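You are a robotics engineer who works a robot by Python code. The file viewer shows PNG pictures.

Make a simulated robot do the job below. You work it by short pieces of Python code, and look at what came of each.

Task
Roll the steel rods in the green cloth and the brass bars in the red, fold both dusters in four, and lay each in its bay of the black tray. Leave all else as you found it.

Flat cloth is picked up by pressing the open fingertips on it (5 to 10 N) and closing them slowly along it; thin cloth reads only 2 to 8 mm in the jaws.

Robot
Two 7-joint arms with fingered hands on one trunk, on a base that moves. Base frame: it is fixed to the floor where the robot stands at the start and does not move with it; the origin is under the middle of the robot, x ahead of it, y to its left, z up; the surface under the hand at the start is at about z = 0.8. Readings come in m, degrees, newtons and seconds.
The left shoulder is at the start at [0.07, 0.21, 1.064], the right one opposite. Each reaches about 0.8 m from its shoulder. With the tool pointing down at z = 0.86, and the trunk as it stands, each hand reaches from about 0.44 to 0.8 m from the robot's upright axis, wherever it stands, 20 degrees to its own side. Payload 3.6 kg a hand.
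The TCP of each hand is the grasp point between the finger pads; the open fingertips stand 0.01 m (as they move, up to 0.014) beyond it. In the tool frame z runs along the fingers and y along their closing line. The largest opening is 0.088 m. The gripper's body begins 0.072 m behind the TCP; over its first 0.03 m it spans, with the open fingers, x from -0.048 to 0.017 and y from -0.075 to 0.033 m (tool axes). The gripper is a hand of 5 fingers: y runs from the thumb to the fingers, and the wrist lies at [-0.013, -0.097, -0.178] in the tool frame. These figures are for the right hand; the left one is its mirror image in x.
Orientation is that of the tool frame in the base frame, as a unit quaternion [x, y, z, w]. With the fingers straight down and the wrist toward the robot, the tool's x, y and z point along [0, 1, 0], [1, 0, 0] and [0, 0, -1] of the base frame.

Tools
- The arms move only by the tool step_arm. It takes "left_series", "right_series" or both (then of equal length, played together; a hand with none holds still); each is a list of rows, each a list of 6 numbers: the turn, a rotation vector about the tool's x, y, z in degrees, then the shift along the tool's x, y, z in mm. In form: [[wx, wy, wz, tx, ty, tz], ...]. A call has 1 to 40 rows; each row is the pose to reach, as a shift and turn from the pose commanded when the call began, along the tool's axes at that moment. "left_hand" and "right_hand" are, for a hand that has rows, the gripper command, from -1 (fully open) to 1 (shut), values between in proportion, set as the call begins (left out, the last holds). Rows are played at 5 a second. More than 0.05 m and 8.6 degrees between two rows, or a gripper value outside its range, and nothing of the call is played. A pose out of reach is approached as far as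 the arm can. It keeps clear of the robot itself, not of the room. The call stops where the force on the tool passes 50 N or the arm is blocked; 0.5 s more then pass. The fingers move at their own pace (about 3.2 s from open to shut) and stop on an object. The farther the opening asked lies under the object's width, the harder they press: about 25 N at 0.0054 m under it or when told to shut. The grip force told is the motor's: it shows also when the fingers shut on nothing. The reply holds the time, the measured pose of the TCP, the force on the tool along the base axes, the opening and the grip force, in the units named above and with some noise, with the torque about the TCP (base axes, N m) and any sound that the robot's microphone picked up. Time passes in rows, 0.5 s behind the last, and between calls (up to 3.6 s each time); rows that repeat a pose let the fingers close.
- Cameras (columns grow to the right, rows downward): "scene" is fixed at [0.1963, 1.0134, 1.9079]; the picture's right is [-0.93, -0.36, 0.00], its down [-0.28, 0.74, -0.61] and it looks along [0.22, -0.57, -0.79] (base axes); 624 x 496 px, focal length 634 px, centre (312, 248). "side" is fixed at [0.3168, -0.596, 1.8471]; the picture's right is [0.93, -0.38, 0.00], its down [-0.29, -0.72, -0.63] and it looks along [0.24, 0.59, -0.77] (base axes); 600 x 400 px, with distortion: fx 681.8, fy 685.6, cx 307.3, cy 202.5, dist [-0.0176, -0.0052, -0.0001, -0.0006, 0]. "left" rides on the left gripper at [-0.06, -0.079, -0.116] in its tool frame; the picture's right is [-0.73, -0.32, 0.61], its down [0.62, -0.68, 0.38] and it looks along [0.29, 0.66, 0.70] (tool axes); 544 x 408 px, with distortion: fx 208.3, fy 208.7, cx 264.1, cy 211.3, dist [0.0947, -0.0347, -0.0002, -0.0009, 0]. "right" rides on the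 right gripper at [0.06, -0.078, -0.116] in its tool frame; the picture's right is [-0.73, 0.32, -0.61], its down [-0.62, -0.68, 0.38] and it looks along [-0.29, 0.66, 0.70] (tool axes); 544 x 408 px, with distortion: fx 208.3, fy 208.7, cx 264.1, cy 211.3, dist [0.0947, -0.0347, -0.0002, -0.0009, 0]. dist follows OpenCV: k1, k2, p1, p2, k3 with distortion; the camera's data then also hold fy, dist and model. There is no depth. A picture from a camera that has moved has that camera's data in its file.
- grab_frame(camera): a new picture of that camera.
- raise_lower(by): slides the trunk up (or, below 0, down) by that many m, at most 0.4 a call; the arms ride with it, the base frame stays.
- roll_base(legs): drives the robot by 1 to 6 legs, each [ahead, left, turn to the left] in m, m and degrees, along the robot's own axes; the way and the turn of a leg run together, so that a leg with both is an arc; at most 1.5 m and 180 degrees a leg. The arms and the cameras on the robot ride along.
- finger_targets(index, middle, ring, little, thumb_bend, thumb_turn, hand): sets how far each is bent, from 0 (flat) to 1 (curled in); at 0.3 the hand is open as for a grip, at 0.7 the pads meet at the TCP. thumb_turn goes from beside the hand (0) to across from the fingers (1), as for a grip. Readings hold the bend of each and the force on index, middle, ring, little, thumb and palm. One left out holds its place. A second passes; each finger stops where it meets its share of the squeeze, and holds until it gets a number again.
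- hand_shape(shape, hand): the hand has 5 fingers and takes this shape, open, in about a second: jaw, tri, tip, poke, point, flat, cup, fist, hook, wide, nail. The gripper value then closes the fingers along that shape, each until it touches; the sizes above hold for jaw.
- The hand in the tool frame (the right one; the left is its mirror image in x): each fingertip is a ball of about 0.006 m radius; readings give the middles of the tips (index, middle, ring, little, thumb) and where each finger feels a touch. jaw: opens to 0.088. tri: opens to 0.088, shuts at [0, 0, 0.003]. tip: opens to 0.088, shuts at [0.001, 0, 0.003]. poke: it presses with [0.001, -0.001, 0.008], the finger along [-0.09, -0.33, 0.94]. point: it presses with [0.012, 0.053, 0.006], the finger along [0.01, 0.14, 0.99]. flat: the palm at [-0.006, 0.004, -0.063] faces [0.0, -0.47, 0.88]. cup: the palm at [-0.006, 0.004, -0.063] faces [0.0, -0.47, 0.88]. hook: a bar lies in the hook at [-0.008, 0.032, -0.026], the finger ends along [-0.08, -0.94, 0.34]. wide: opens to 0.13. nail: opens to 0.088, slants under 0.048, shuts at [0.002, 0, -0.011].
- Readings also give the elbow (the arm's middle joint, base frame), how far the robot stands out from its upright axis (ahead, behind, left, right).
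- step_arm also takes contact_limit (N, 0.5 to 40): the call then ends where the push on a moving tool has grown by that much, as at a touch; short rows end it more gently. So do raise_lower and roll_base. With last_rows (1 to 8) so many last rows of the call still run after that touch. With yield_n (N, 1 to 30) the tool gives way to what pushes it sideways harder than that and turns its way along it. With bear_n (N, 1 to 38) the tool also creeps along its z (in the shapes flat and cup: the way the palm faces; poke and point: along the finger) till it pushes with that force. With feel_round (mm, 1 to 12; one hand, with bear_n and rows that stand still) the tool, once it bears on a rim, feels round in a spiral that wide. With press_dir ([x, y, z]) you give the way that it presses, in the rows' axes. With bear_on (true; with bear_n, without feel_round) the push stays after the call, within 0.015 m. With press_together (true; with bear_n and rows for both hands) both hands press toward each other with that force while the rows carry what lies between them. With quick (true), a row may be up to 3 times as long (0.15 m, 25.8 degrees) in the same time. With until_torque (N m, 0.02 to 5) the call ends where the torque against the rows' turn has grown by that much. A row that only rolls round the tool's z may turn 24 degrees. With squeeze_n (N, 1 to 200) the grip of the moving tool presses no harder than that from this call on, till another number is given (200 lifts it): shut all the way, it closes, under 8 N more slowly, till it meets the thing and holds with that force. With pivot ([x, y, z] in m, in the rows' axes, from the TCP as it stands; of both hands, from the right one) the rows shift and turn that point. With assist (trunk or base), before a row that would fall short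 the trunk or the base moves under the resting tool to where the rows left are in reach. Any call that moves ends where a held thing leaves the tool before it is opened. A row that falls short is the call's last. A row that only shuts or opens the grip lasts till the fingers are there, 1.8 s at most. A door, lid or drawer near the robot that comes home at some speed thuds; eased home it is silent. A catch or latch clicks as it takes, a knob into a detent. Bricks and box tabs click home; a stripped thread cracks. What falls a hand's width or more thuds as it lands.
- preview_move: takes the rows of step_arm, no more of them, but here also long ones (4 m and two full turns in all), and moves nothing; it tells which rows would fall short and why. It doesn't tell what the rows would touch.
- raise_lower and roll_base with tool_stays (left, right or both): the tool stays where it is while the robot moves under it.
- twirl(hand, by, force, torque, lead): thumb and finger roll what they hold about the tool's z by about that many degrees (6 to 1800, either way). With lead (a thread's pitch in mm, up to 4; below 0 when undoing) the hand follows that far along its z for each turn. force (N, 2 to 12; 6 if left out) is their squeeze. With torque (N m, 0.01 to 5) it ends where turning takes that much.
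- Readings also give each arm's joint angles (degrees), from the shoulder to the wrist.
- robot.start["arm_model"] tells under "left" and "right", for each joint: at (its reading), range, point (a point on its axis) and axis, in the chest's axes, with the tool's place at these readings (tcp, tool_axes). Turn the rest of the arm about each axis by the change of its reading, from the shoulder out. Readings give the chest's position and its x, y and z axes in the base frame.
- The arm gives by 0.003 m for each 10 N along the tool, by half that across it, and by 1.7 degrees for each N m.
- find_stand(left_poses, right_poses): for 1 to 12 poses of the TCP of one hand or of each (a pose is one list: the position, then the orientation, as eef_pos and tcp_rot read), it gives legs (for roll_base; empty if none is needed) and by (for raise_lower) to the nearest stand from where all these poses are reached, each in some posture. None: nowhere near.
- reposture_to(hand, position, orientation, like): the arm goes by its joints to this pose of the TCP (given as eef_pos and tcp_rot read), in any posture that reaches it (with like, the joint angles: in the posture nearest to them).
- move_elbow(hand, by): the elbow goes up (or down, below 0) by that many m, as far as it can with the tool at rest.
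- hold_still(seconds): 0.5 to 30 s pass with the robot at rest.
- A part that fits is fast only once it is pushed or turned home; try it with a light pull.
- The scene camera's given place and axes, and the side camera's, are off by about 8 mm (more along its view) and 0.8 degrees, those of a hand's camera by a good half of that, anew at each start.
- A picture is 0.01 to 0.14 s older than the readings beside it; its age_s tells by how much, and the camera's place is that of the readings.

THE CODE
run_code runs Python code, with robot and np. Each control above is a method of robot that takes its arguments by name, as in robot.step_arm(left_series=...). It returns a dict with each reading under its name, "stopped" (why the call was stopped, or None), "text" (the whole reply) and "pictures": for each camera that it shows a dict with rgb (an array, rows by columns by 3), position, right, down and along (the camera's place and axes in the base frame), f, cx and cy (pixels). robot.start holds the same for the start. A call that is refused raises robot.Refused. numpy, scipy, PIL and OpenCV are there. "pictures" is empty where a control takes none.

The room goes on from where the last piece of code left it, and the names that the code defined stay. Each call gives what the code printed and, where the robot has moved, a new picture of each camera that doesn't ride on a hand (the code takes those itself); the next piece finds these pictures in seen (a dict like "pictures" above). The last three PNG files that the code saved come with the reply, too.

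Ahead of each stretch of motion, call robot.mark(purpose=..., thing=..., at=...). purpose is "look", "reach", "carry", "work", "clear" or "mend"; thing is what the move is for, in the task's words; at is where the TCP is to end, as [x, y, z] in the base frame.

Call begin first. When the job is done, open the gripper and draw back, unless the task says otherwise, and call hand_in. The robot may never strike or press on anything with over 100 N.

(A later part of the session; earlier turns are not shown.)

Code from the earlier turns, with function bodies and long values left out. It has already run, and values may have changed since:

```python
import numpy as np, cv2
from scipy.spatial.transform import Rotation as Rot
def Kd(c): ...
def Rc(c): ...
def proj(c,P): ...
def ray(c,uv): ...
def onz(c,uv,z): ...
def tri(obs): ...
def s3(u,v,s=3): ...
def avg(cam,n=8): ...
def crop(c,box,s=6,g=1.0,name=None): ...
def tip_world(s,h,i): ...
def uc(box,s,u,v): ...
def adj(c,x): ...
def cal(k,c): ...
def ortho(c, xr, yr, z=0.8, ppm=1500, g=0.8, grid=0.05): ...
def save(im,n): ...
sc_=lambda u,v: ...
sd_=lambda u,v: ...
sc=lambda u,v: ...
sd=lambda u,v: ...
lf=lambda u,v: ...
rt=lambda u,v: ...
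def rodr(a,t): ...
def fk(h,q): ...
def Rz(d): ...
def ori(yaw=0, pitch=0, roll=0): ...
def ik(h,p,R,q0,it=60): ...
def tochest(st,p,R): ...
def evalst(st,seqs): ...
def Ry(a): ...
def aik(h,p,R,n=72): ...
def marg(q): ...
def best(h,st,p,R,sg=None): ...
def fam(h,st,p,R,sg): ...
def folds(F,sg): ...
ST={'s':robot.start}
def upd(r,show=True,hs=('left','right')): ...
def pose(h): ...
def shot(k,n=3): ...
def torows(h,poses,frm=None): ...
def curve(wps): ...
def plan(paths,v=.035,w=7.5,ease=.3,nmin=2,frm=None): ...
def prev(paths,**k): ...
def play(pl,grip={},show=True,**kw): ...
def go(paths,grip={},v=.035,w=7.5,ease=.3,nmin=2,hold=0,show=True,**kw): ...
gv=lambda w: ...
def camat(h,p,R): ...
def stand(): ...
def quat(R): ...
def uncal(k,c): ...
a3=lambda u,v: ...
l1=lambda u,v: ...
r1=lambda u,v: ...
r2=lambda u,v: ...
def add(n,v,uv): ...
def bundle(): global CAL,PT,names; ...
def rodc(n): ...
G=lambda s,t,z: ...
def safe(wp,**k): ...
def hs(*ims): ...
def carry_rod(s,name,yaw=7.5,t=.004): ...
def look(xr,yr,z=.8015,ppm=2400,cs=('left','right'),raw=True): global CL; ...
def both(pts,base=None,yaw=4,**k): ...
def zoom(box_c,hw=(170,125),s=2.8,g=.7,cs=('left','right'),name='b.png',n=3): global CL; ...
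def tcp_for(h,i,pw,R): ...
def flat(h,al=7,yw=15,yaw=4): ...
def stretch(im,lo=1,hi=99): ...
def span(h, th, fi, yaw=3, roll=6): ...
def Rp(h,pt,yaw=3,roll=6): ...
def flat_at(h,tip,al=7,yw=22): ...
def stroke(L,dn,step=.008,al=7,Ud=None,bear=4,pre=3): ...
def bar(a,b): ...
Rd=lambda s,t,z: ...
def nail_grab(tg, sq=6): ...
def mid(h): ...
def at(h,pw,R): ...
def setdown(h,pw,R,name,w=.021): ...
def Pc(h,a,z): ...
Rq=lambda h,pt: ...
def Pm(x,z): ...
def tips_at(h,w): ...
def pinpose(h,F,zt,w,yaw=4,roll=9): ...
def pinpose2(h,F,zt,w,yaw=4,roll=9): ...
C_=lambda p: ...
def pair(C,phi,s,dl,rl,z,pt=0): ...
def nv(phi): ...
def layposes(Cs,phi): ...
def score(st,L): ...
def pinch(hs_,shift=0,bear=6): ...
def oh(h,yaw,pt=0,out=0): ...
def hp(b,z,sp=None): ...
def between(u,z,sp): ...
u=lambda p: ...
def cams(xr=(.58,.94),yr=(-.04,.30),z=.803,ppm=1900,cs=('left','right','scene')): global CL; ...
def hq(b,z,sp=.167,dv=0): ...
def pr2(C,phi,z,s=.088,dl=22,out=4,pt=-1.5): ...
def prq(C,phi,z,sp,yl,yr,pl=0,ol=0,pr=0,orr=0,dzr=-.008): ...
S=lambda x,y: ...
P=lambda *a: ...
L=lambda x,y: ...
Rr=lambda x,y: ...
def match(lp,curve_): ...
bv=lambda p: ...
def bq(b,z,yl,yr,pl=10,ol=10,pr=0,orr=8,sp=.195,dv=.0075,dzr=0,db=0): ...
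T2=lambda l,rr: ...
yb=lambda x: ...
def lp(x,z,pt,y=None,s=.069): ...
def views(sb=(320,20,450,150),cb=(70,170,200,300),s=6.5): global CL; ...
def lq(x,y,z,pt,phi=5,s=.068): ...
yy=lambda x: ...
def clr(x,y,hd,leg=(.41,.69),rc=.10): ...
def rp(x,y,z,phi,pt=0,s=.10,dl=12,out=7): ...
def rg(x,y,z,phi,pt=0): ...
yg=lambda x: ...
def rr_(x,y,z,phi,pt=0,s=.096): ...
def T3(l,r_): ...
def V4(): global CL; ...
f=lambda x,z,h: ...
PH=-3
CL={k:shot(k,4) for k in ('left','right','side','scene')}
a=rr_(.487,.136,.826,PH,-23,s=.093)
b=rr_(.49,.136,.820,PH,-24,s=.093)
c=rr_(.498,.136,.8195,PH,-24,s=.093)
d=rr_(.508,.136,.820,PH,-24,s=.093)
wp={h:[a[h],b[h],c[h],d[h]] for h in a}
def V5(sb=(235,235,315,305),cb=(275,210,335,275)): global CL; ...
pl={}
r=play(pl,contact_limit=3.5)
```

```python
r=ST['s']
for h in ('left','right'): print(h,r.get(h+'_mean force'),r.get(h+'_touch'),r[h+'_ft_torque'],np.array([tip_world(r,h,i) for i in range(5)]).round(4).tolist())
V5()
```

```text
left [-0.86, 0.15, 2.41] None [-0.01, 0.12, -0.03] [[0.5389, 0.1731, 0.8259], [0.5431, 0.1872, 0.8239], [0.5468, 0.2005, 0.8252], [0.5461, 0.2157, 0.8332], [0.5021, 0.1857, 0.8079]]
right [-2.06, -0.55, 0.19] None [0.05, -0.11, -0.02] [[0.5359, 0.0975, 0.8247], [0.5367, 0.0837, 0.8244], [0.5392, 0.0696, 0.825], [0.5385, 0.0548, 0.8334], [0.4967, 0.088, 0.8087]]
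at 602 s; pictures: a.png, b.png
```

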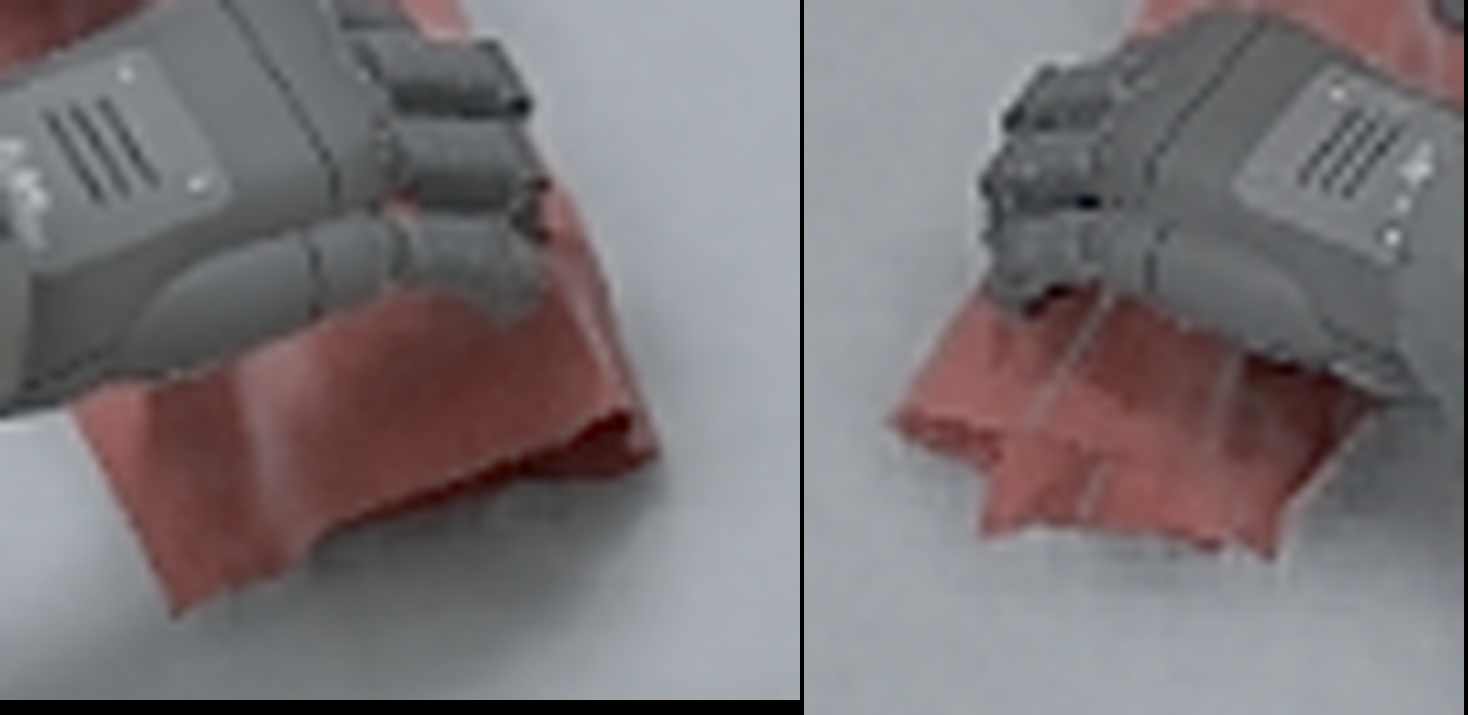

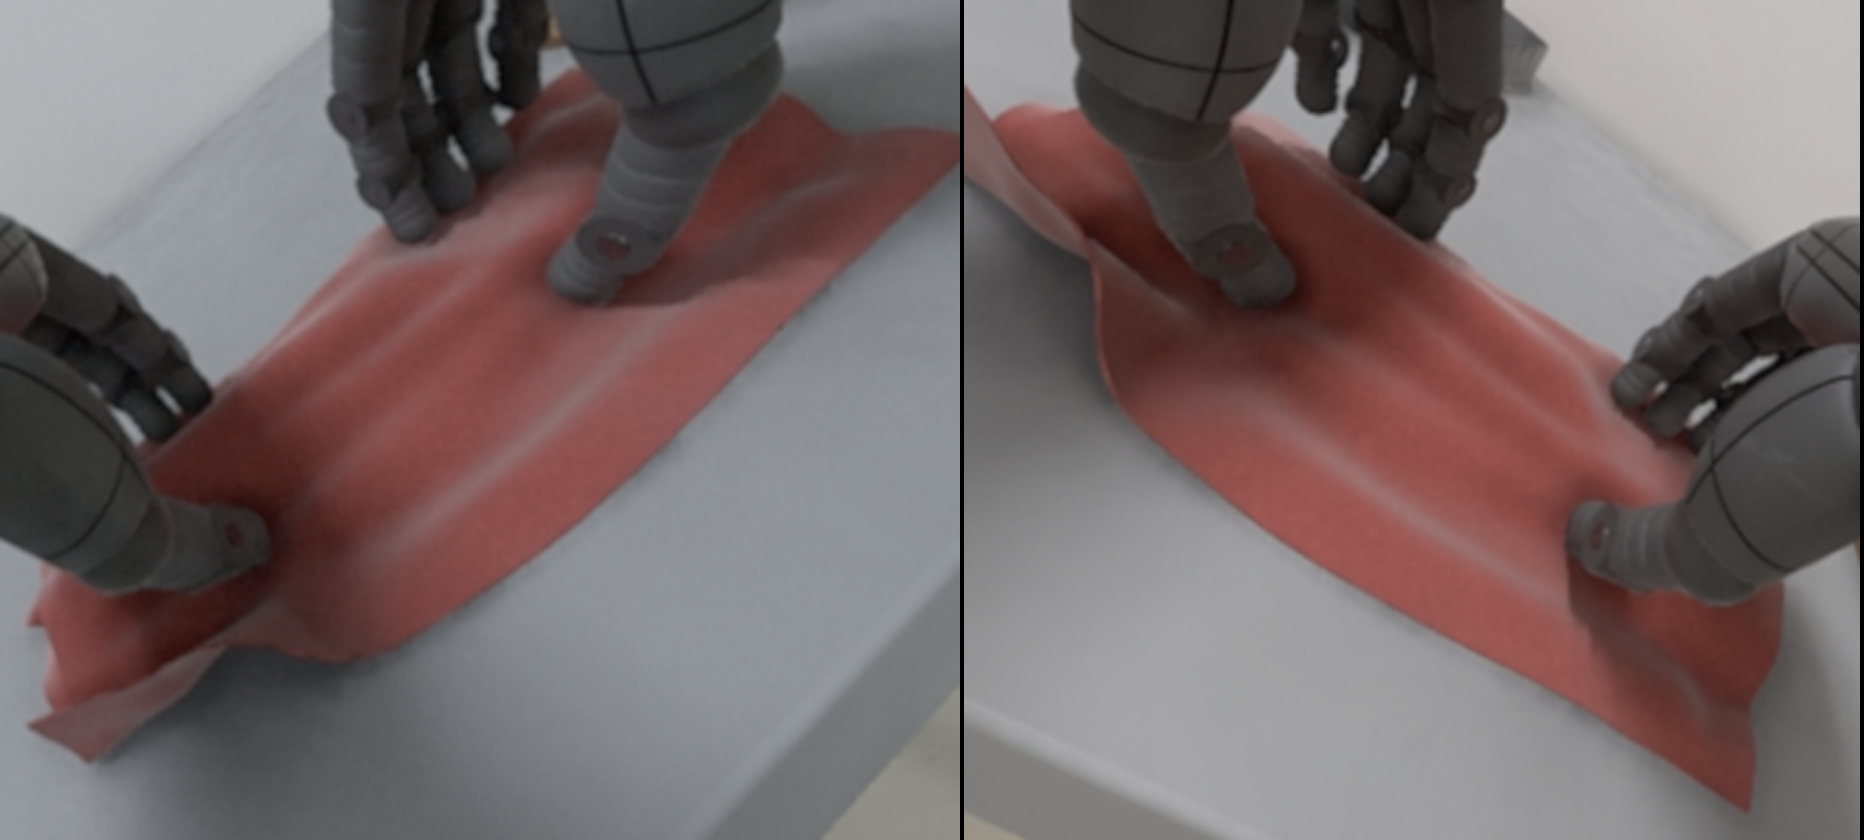

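```python
def about_thumb(h,pt,half,tx,tz):
    R=rr_(0,0,0,PH,pt)[h][1];p,_=pose(h);th=tip_world(ST['s'],h,4)
    return np.array([tx,th[1],tz])-R@np.array([0,-half,.0025]),R
wp={}
for h in ('left','right'):
    th=tip_world(ST['s'],h,4)
    wp[h]=[about_thumb(h,-16,.0195,th[0],.8102)];print(wp[h][0][0])
if safe(wp,v=.004,w=2.5):
    r=go(wp,{'left':gv(.024),'right':gv(.024)},v=.004,w=2.5,hold=3,contact_limit=7)
    for h in ('left','right'): print(h,r.get(h+'_mean force'),r.get(h+'_touch'),r[h+'_ft_torque'],np.array([tip_world(r,h,i) for i in range(5)]).round(4).tolist())
V5()
```

```text
[0.5198 0.182  0.8179]
[0.5147 0.0899 0.8179]
t 603.9 stopped: stopped in row 6 (right hand): the force on the tool changed by as much as was asked; the commanded pose now lies on the row's line, as far along as the tool got
  left [0.521  0.1817 0.8207] ypr [-13.1 -17.1  -6.8] F [-0.2, 0.0, 2.8] w 0.0188 g 1.4 [0.0, 0.1, 0.1, 0.0, 0.0, 0.0] q [54.8, 36.2, -97.9, 112.4, -5.1, -60.5, 94.1]
  right [0.5169 0.0895 0.8209] ypr [  6.8 -17.7   7. ] F [-1.7, -0.2, 2.6] w 0.016 g 1.4 [0.0, 0.1, 0.0, 0.0, 0.1, 0.0] q [44.1, 40.6, -87.0, 115.6, -8.7, -63.5, 90.2]
left None None [0.05, -0.11, 0.04] [[0.5348, 0.1729, 0.8231], [0.5388, 0.1861, 0.8216], [0.5382, 0.2018, 0.82], [0.5393, 0.2161, 0.8297], [0.5096, 0.1832, 0.8148]]
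right None None [-0.05, -0.15, -0.08] [[0.5281, 0.0961, 0.8217], [0.5323, 0.0829, 0.8212], [0.5313, 0.0687, 0.8217], [0.5292, 0.0555, 0.8295], [0.5053, 0.0884, 0.815]]
at 604 s; pictures: scene, side, a.png, b.png
```

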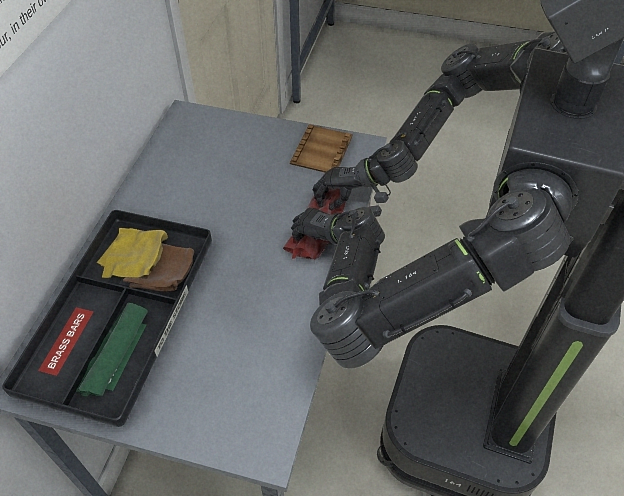

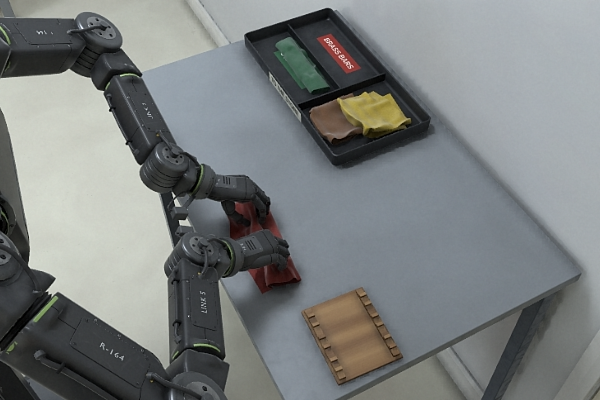

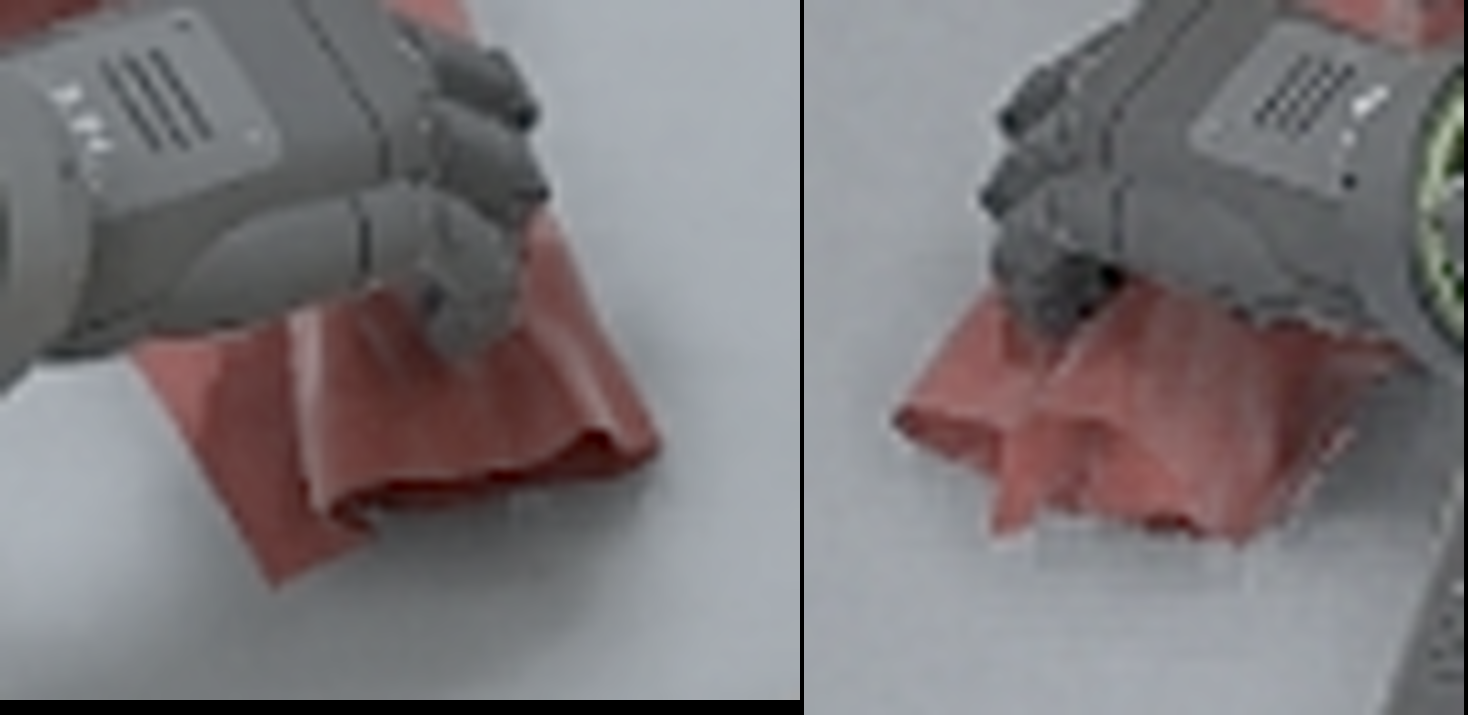

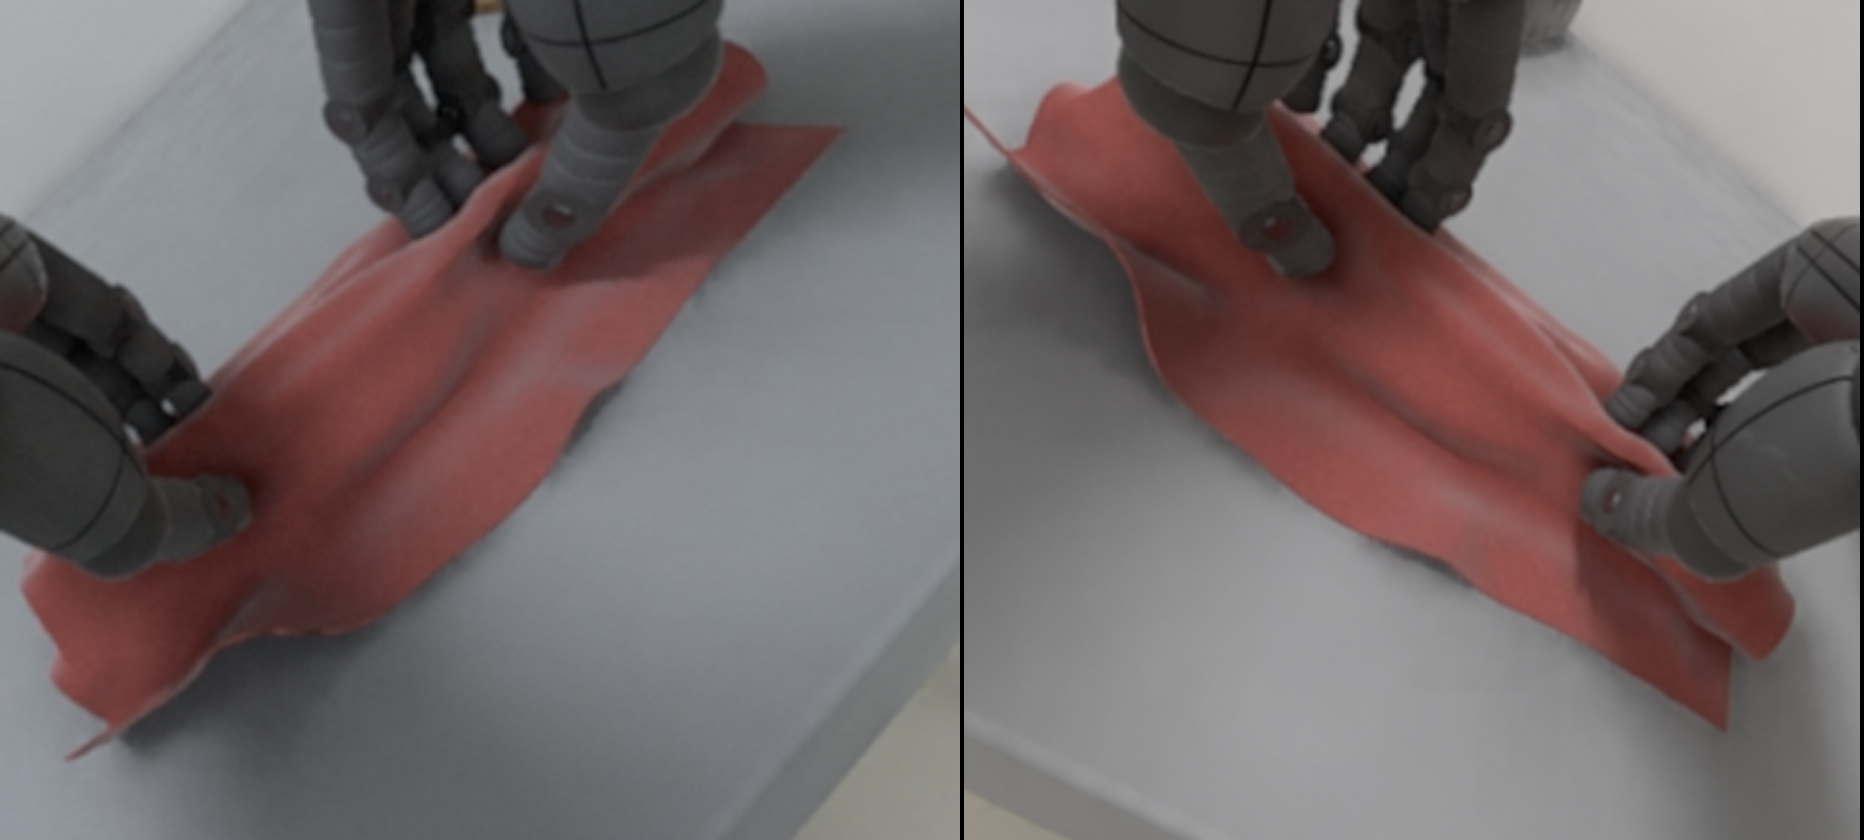

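```python
pl={}
for h in ('left','right'):
    p,R=pose(h);pl[h]=[(p+P(-.3*d,0,d),R) for d in [.0005,.0015,.003,.0035,.004,.004,.0045,.005,.005,.005]]
r=play(pl,{'left':1,'right':1},squeeze_n=18)
for h in ('left','right'): print(h,r.get(h+'_mean force'),r.get(h+'_touch'),r[h+'_ft_torque'],np.array([tip_world(r,h,i) for i in range(5)]).round(4).tolist())
V5()
```

```text
t 606.7 stopped: None
  left [0.5193 0.1807 0.8248] ypr [-13.1 -17.   -7. ] F [0.5, -2.2, 0.3] w 0.0042 g 18.6 [0.1, 0.0, 0.0, 0.0, 0.0, 0.0] q [54.9, 36.3, -97.6, 113.3, -4.6, -61.1, 93.8]
  right [0.5149 0.0902 0.8254] ypr [  6.8 -17.6   7.2] F [-1.3, 1.3, -0.3] w 0.0008 g 18.5 [0.0, 0.1, 0.1, 0.1, 0.0, 0.0] q [44.2, 40.9, -86.8, 116.6, -8.2, -64.1, 89.9]
left [0.6, -1.28, 0.15] None [0.03, 0.05, 0.0] [[0.5293, 0.1745, 0.8246], [0.529, 0.1876, 0.8237], [0.5318, 0.2001, 0.8256], [0.5311, 0.216, 0.8316], [0.519, 0.1813, 0.8262]]
right [-1.24, 0.4, -0.34] None [0.05, -0.12, -0.01] [[0.5236, 0.0933, 0.8246], [0.5247, 0.0827, 0.824], [0.5219, 0.0678, 0.8254], [0.5195, 0.0527, 0.8308], [0.5141, 0.0881, 0.8252]]
at 607 s; pictures: scene, side, a.png, b.png
```

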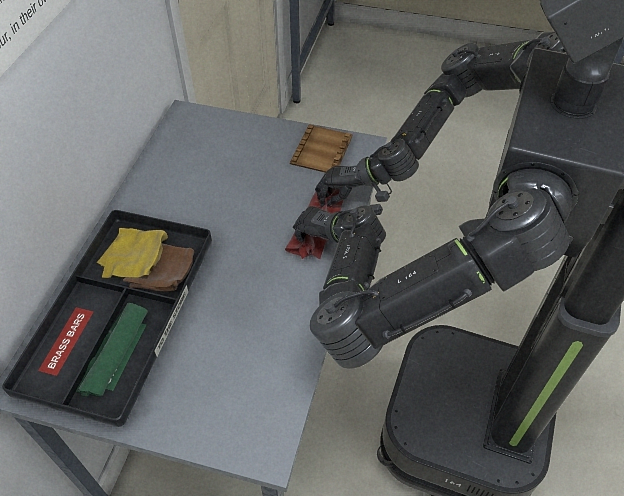

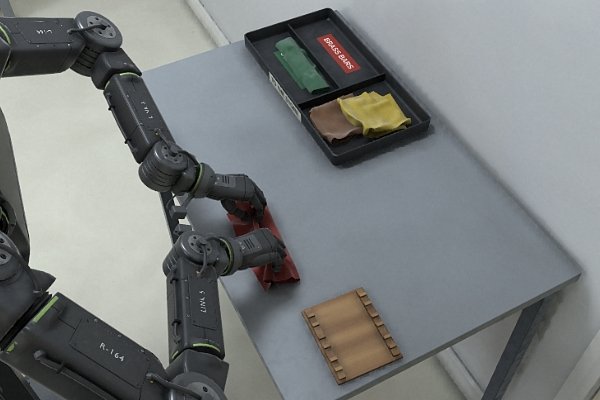

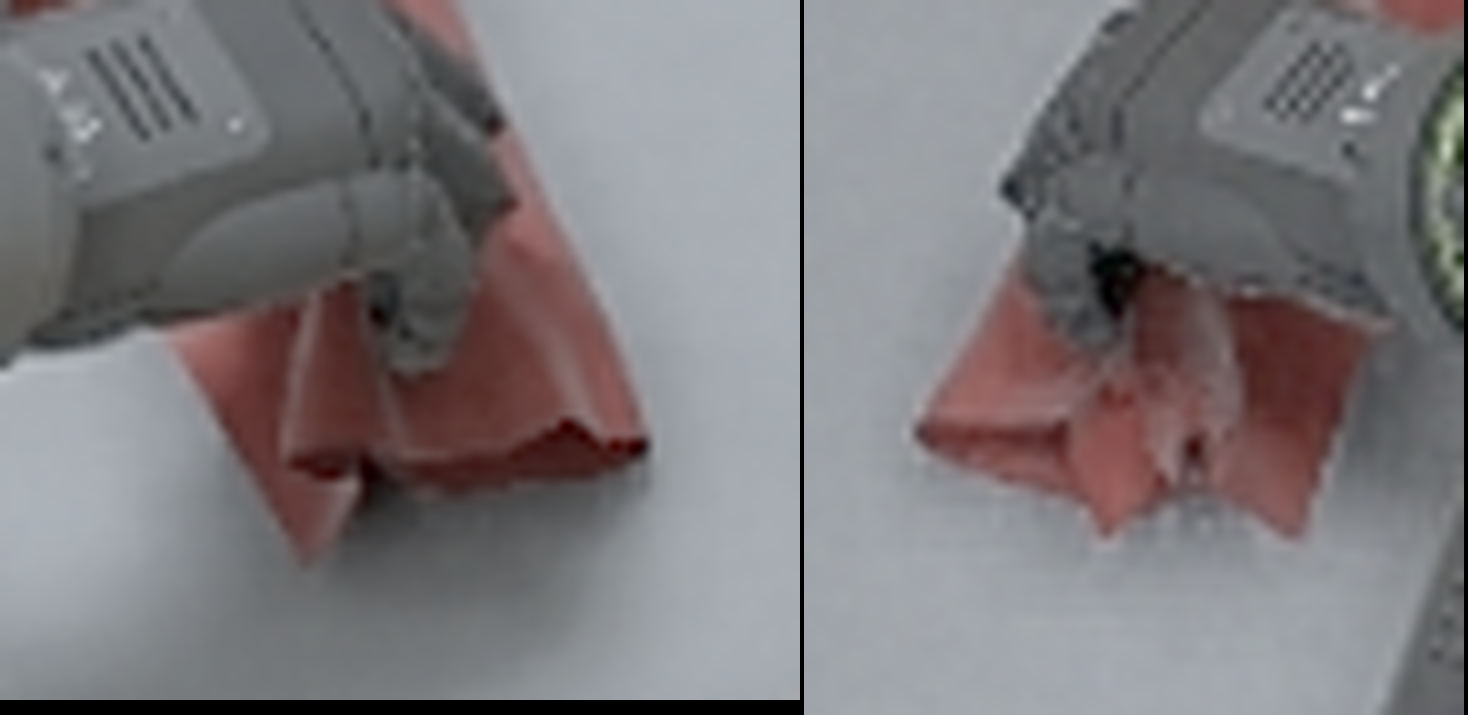

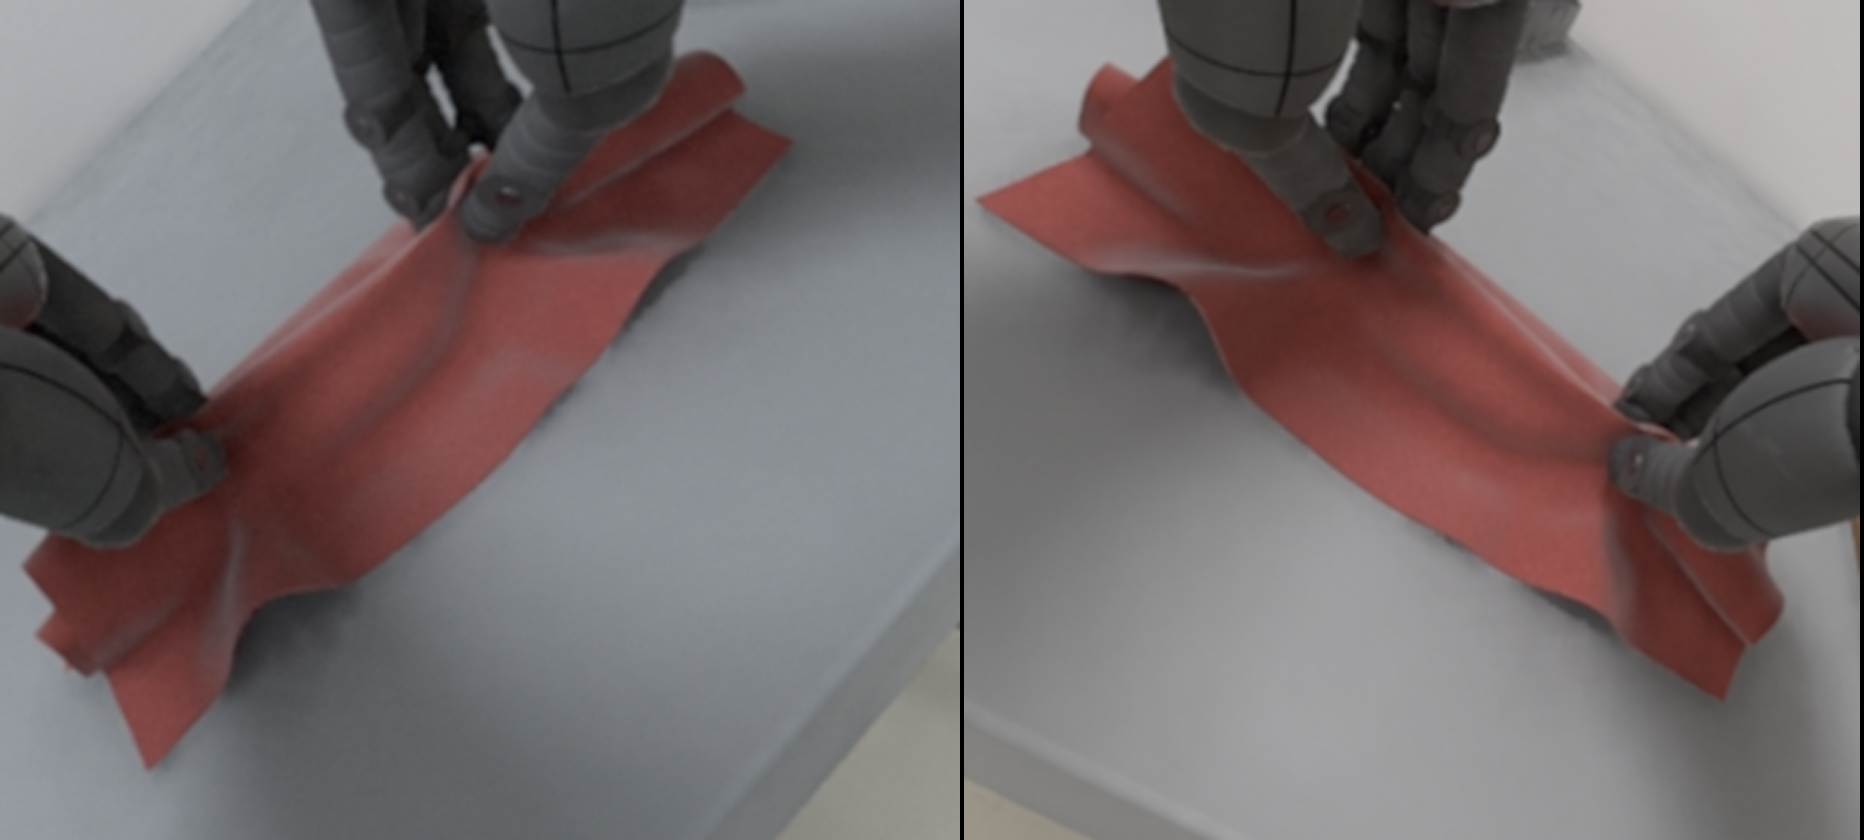

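```python
robot.mark(purpose='carry',thing='red cloth with the brass bars',at=[.525,.136,.857])
pl={}
for h,dy in (('left',-.0008),('right',.0008)):
    p,R=pose(h);pl[h]=[(p+P(.25*d,dy*min(1,d/.01),d),R) for d in [.001,.003,.006,.010,.014,.018,.022,.026,.029,.031,.032,.032,.032,.032,.032]]
r=play(pl)
for h in ('left','right'): print(h,r.get(h+'_mean force'),r.get(h+'_touch'),r[h+'_ft_torque'],np.array([tip_world(r,h,i) for i in range(5)]).round(4).tolist())
V5((235,230,315,300),(275,205,335,270))
```

```text
t 610.0 stopped: None
  left [0.5279 0.1809 0.8557] ypr [-13. -17.  -7.] F [0.0, 0.1, -2.9] w 0.0039 g 18.1 [0.1, 0.1, 0.0, 0.0, 0.0, 0.0] q [58.0, 37.3, -95.5, 116.5, 0.6, -62.9, 90.8]
  right [0.5231 0.0903 0.8571] ypr [  6.8 -17.6   7.1] F [-0.7, 0.3, -3.6] w 0.0008 g 18.3 [0.0, 0.0, 0.1, 0.0, 0.0, 0.0] q [47.1, 41.7, -84.5, 120.1, -3.0, -66.8, 86.7]
left [0.03, 0.08, -2.98] None [-0.02, 0.02, 0.0] [[0.5379, 0.1747, 0.8555], [0.5375, 0.1878, 0.8547], [0.5404, 0.2004, 0.8566], [0.5396, 0.2162, 0.8626], [0.5276, 0.1815, 0.8571]]
right [-0.75, 0.25, -3.51] None [-0.01, -0.12, -0.08] [[0.5301, 0.0966, 0.8556], [0.5334, 0.0821, 0.8538], [0.5284, 0.0682, 0.8568], [0.5277, 0.0529, 0.8626], [0.5223, 0.0882, 0.8569]]
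at 610 s; pictures: scene, side, a.png, b.png
```

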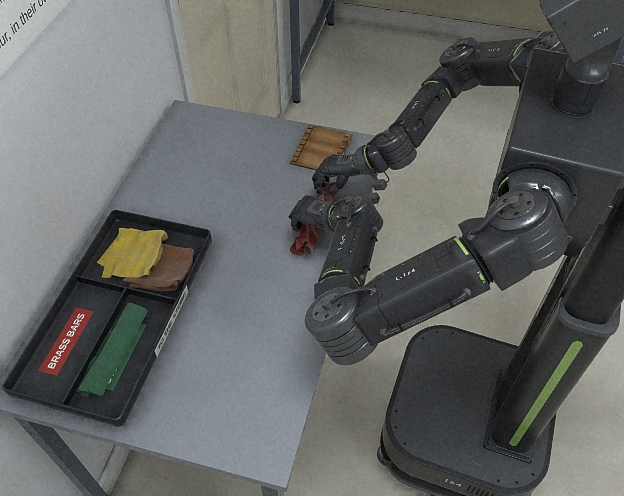

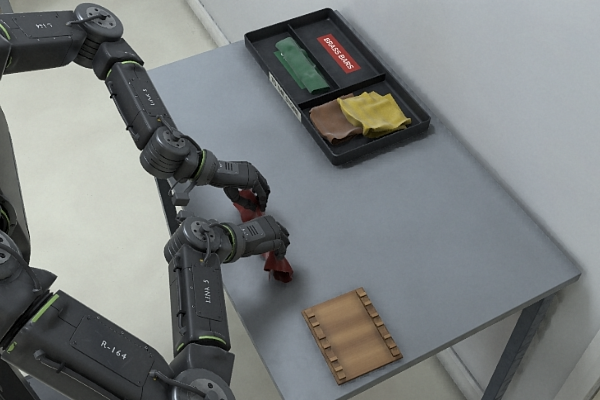

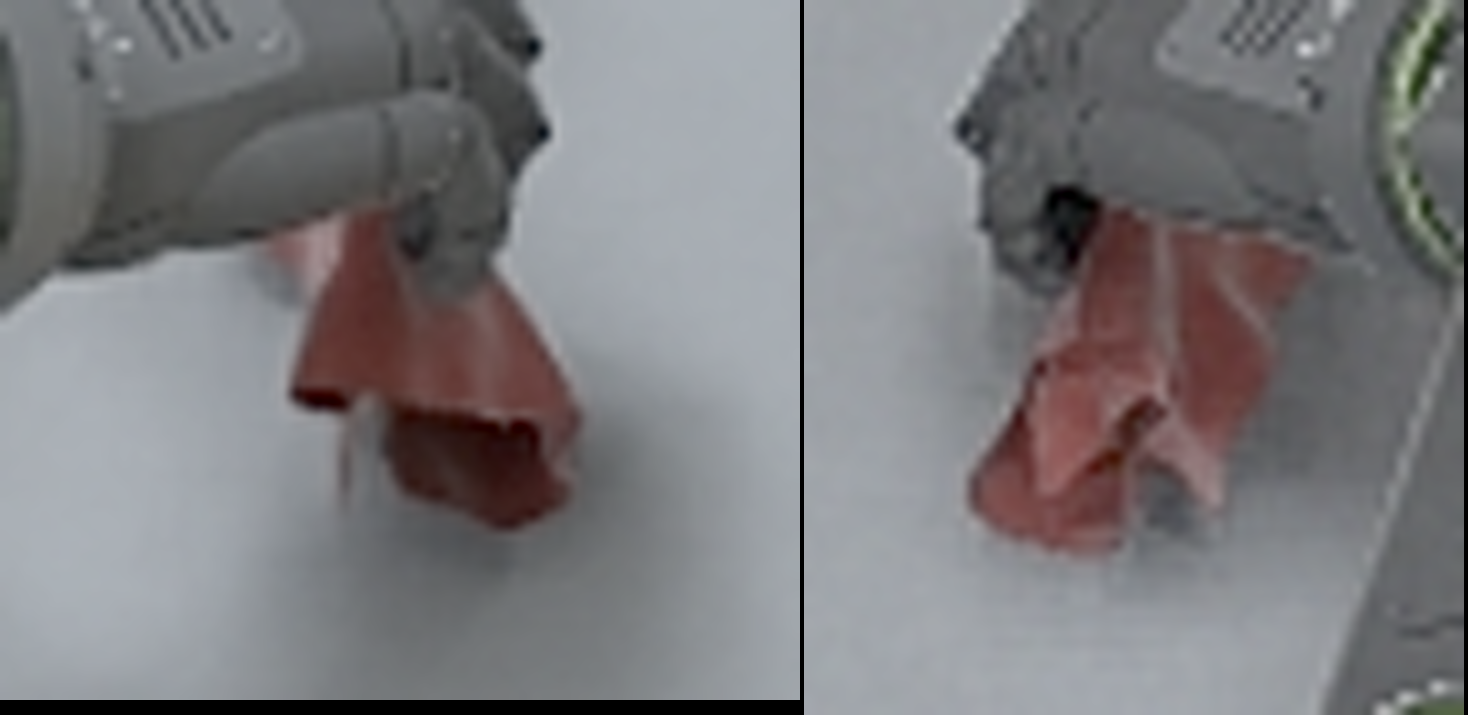

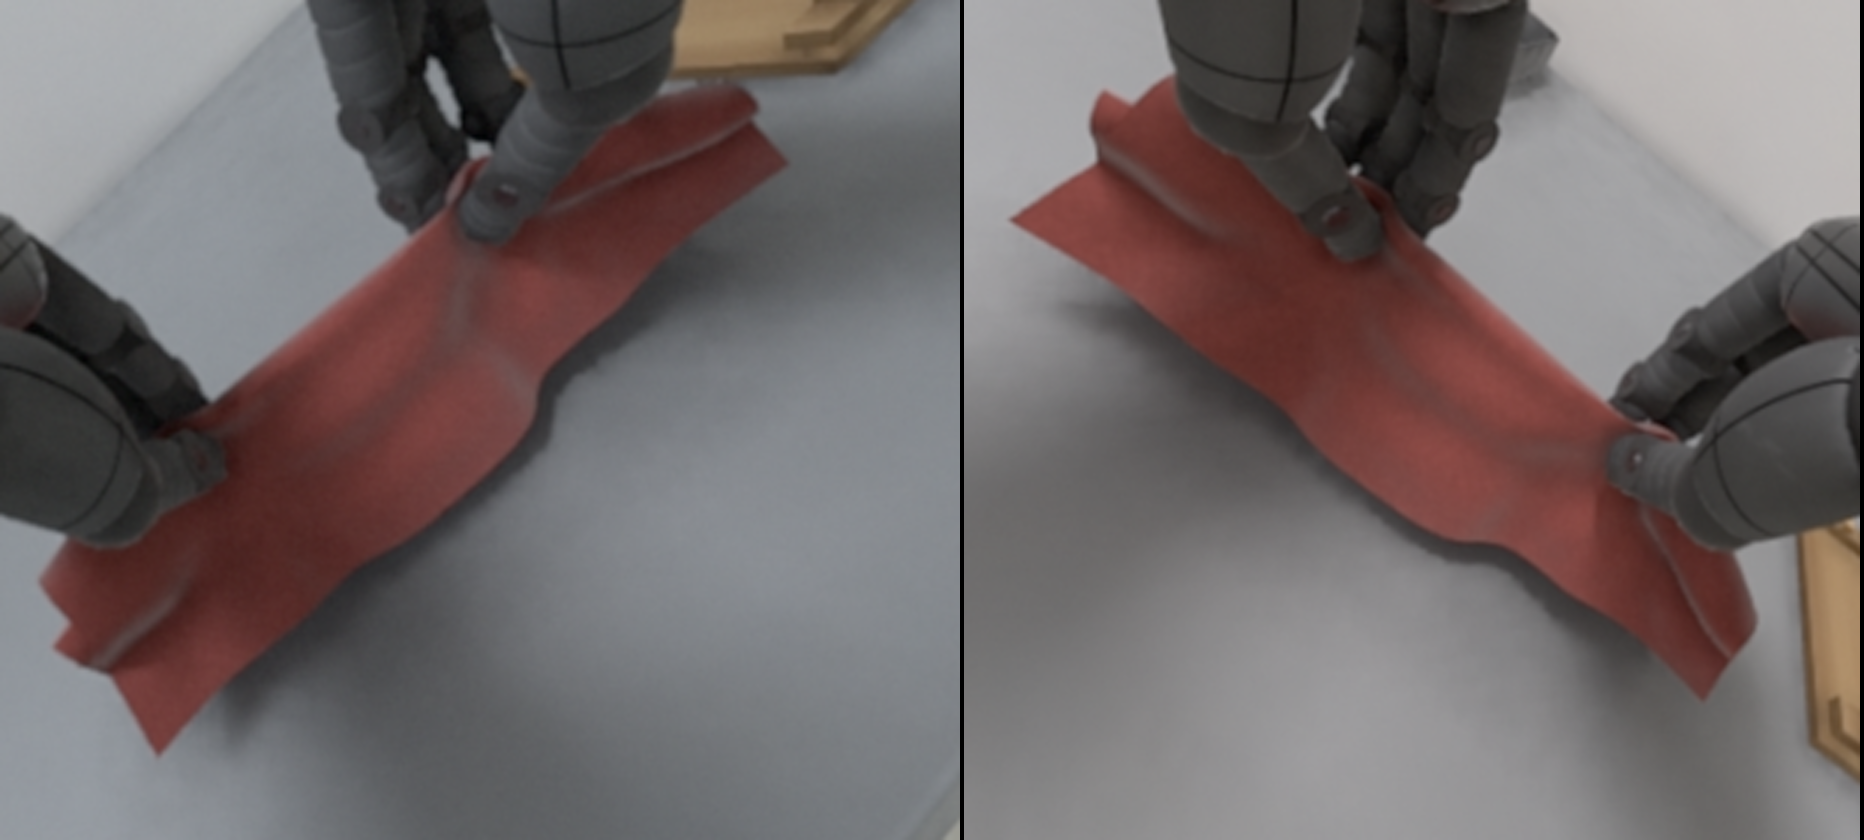

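```python
PL0,RL0=pose('left');PR0,RR0=pose('right')
C0=(PL0+PR0)/2;PHI0=-3.0
G0={'left':(Rz(-PHI0)@(PL0-C0),Rz(-PHI0)@RL0),'right':(Rz(-PHI0)@(PR0-C0),Rz(-PHI0)@RR0)}
def sl(x,y,z,phi,dp=0):
    Rp=Rot.from_euler('y',dp,degrees=True).as_matrix()
    return {h:(P(x,y,z)+Rz(phi)@G0[h][0],Rz(phi)@Rp@G0[h][1]) for h in G0}
print(C0,stand())
res=[]
for x in (.22,.24,.26,.28,.30):
  for y in (.28,.30,.32,.34):
    for hd in (10,14,18,22):
      c=clr(x,y,hd)
      if c<.025: continue
      for dz in (.139,.08,.03):
        ms=[]
        for T in (sl(.845,.589,.91,5.3),sl(.895,.594,.826,5.3)):
            for h in T: ms.append(fam(h,(x,y,hd,dz),*T[h],-1)[0])
        res.append((min(ms),x,y,hd,dz,round(c,3),ms))
res.sort(reverse=True)
for q in res[:25]: print(q)
print([q for q in res if q[4]==.139][:8])
```

```text
[0.5255 0.1356 0.8564] (0.0457, 0.1519, -0.0, 0.1392)
(28, 0.22, 0.34, 18, 0.08, np.float64(0.033), [49, 28, 40, 32])
(27, 0.24, 0.34, 14, 0.03, np.float64(0.026), [45, 27, 55, 29])
(27, 0.24, 0.3, 18, 0.03, np.float64(0.061), [47, 27, 50, 28])
(27, 0.22, 0.34, 18, 0.03, np.float64(0.033), [49, 27, 44, 34])
(27, 0.22, 0.34, 14, 0.03, np.float64(0.033), [46, 28, 52, 27])
(27, 0.22, 0.32, 22, 0.08, np.float64(0.052), [50, 27, 28, 34])
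(27, 0.22, 0.32, 18, 0.08, np.float64(0.051), [51, 28, 40, 27])
(27, 0.22, 0.32, 18, 0.03, np.float64(0.051), [48, 27, 45, 30])
(26, 0.24, 0.34, 14, 0.08, np.float64(0.026), [48, 26, 53, 27])
(26, 0.22, 0.34, 22, 0.03, np.float64(0.036), [48, 26, 35, 32])
(26, 0.22, 0.32, 22, 0.03, np.float64(0.052), [50, 26, 36, 34])
(26, 0.22, 0.3, 22, 0.03, np.float64(0.069), [50, 26, 35, 32])
(25, 0.26, 0.34, 10, 0.03, np.float64(0.029), [44, 26, 54, 25])
(25, 0.26, 0.32, 14, 0.08, np.float64(0.041), [49, 26, 57, 25])
(25, 0.26, 0.32, 14, 0.03, np.float64(0.041), [45, 25, 55, 27])
(25, 0.24, 0.32, 18, 0.139, np.float64(0.042), [55, 27, 38, 25])
(25, 0.24, 0.32, 18, 0.08, np.float64(0.042), [50, 25, 46, 30])
(25, 0.24, 0.32, 18, 0.03, np.float64(0.042), [47, 25, 50, 30])
(25, 0.24, 0.32, 14, 0.03, np.float64(0.045), [46, 27, 55, 25])
(25, 0.24, 0.3, 18, 0.08, np.float64(0.061), [52, 26, 47, 25])
(25, 0.24, 0.28, 22, 0.03, np.float64(0.078), [48, 25, 43, 30])
(25, 0.22, 0.34, 22, 0.08, np.float64(0.036), [49, 25, 31, 36])
(25, 0.22, 0.34, 18, 0.139, np.float64(0.033), [53, 28, 25, 27])
(25, 0.22, 0.3, 18, 0.03, np.float64(0.068), [48, 27, 45, 25])
(25, 0.22, 0.28, 22, 0.03, np.float64(0.087), [49, 25, 30, 28])
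[(25, 0.24, 0.32, 18, 0.139, np.float64(0.042), [55, 27, 38, 25]), (25, 0.22, 0.34, 18, 0.139, np.float64(0.033), [53, 28, 25, 27]), (24, 0.24, 0.32, 22, 0.139, np.float64(0.042), [52, 25, 24, 32]), (23, 0.28, 0.32, 14, 0.139, np.float64(0.039), [51, 24, 57, 23]), (23, 0.26, 0.32, 18, 0.139, np.float64(0.036), [54, 23, 46, 27]), (23, 0.26, 0.28, 22, 0.139, np.float64(0.072), [57, 23, 31, 25]), (22, 0.3, 0.34, 10, 0.139, np.float64(0.031), [41, 22, 59, 23]), (22, 0.28, 0.32, 18, 0.139, np.float64(0.032), [53, 22, 51, 29])]
at 610 s; pictures: none, as the robot has not moved
```

```python
OLD={k:CL[k]['rgb'].copy() for k in ('left','right')}
robot.mark(purpose='carry',thing='red cloth with the brass bars',at=[.526,.136,.905])
T=sl(C0[0],C0[1],.875,PHI0)
r=go({h:[T[h]] for h in T},v=.004,hold=4)
for h in ('left','right'): print(h,r.get(h+'_mean force'),r[h+'_ft_torque'],np.array([tip_world(r,h,i) for i in range(5)]).round(4).tolist())
V5((235,225,315,295),(275,200,335,265))
```

```text
t 612.5 stopped: None
  left [0.5277 0.1806 0.8755] ypr [-13. -17.  -7.] F [-0.1, -0.2, -2.8] w 0.0039 g 17.6 [0.1, 0.0, 0.0, 0.1, 0.0, 0.0] q [60.7, 37.9, -95.4, 119.0, 3.4, -64.8, 90.3]
  right [0.5232 0.0907 0.8753] ypr [  6.8 -17.6   7.1] F [-1.3, -0.1, -3.5] w 0.0008 g 18.6 [0.0, 0.0, 0.0, 0.1, 0.0, 0.1] q [49.6, 42.2, -84.7, 122.5, -0.4, -68.8, 86.3]
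left [0.27, -0.26, -2.96] [0.05, 0.03, 0.04] [[0.5377, 0.1744, 0.8753], [0.5373, 0.1875, 0.8745], [0.5402, 0.2001, 0.8764], [0.5394, 0.2159, 0.8824], [0.5274, 0.1812, 0.8769]]
right [-1.09, -0.02, -3.48] [0.03, -0.16, -0.08] [[0.5302, 0.097, 0.8738], [0.5335, 0.0825, 0.872], [0.5285, 0.0686, 0.875], [0.5278, 0.0533, 0.8808], [0.5224, 0.0886, 0.8751]]
at 612 s; pictures: scene, side, a.png, b.png
```

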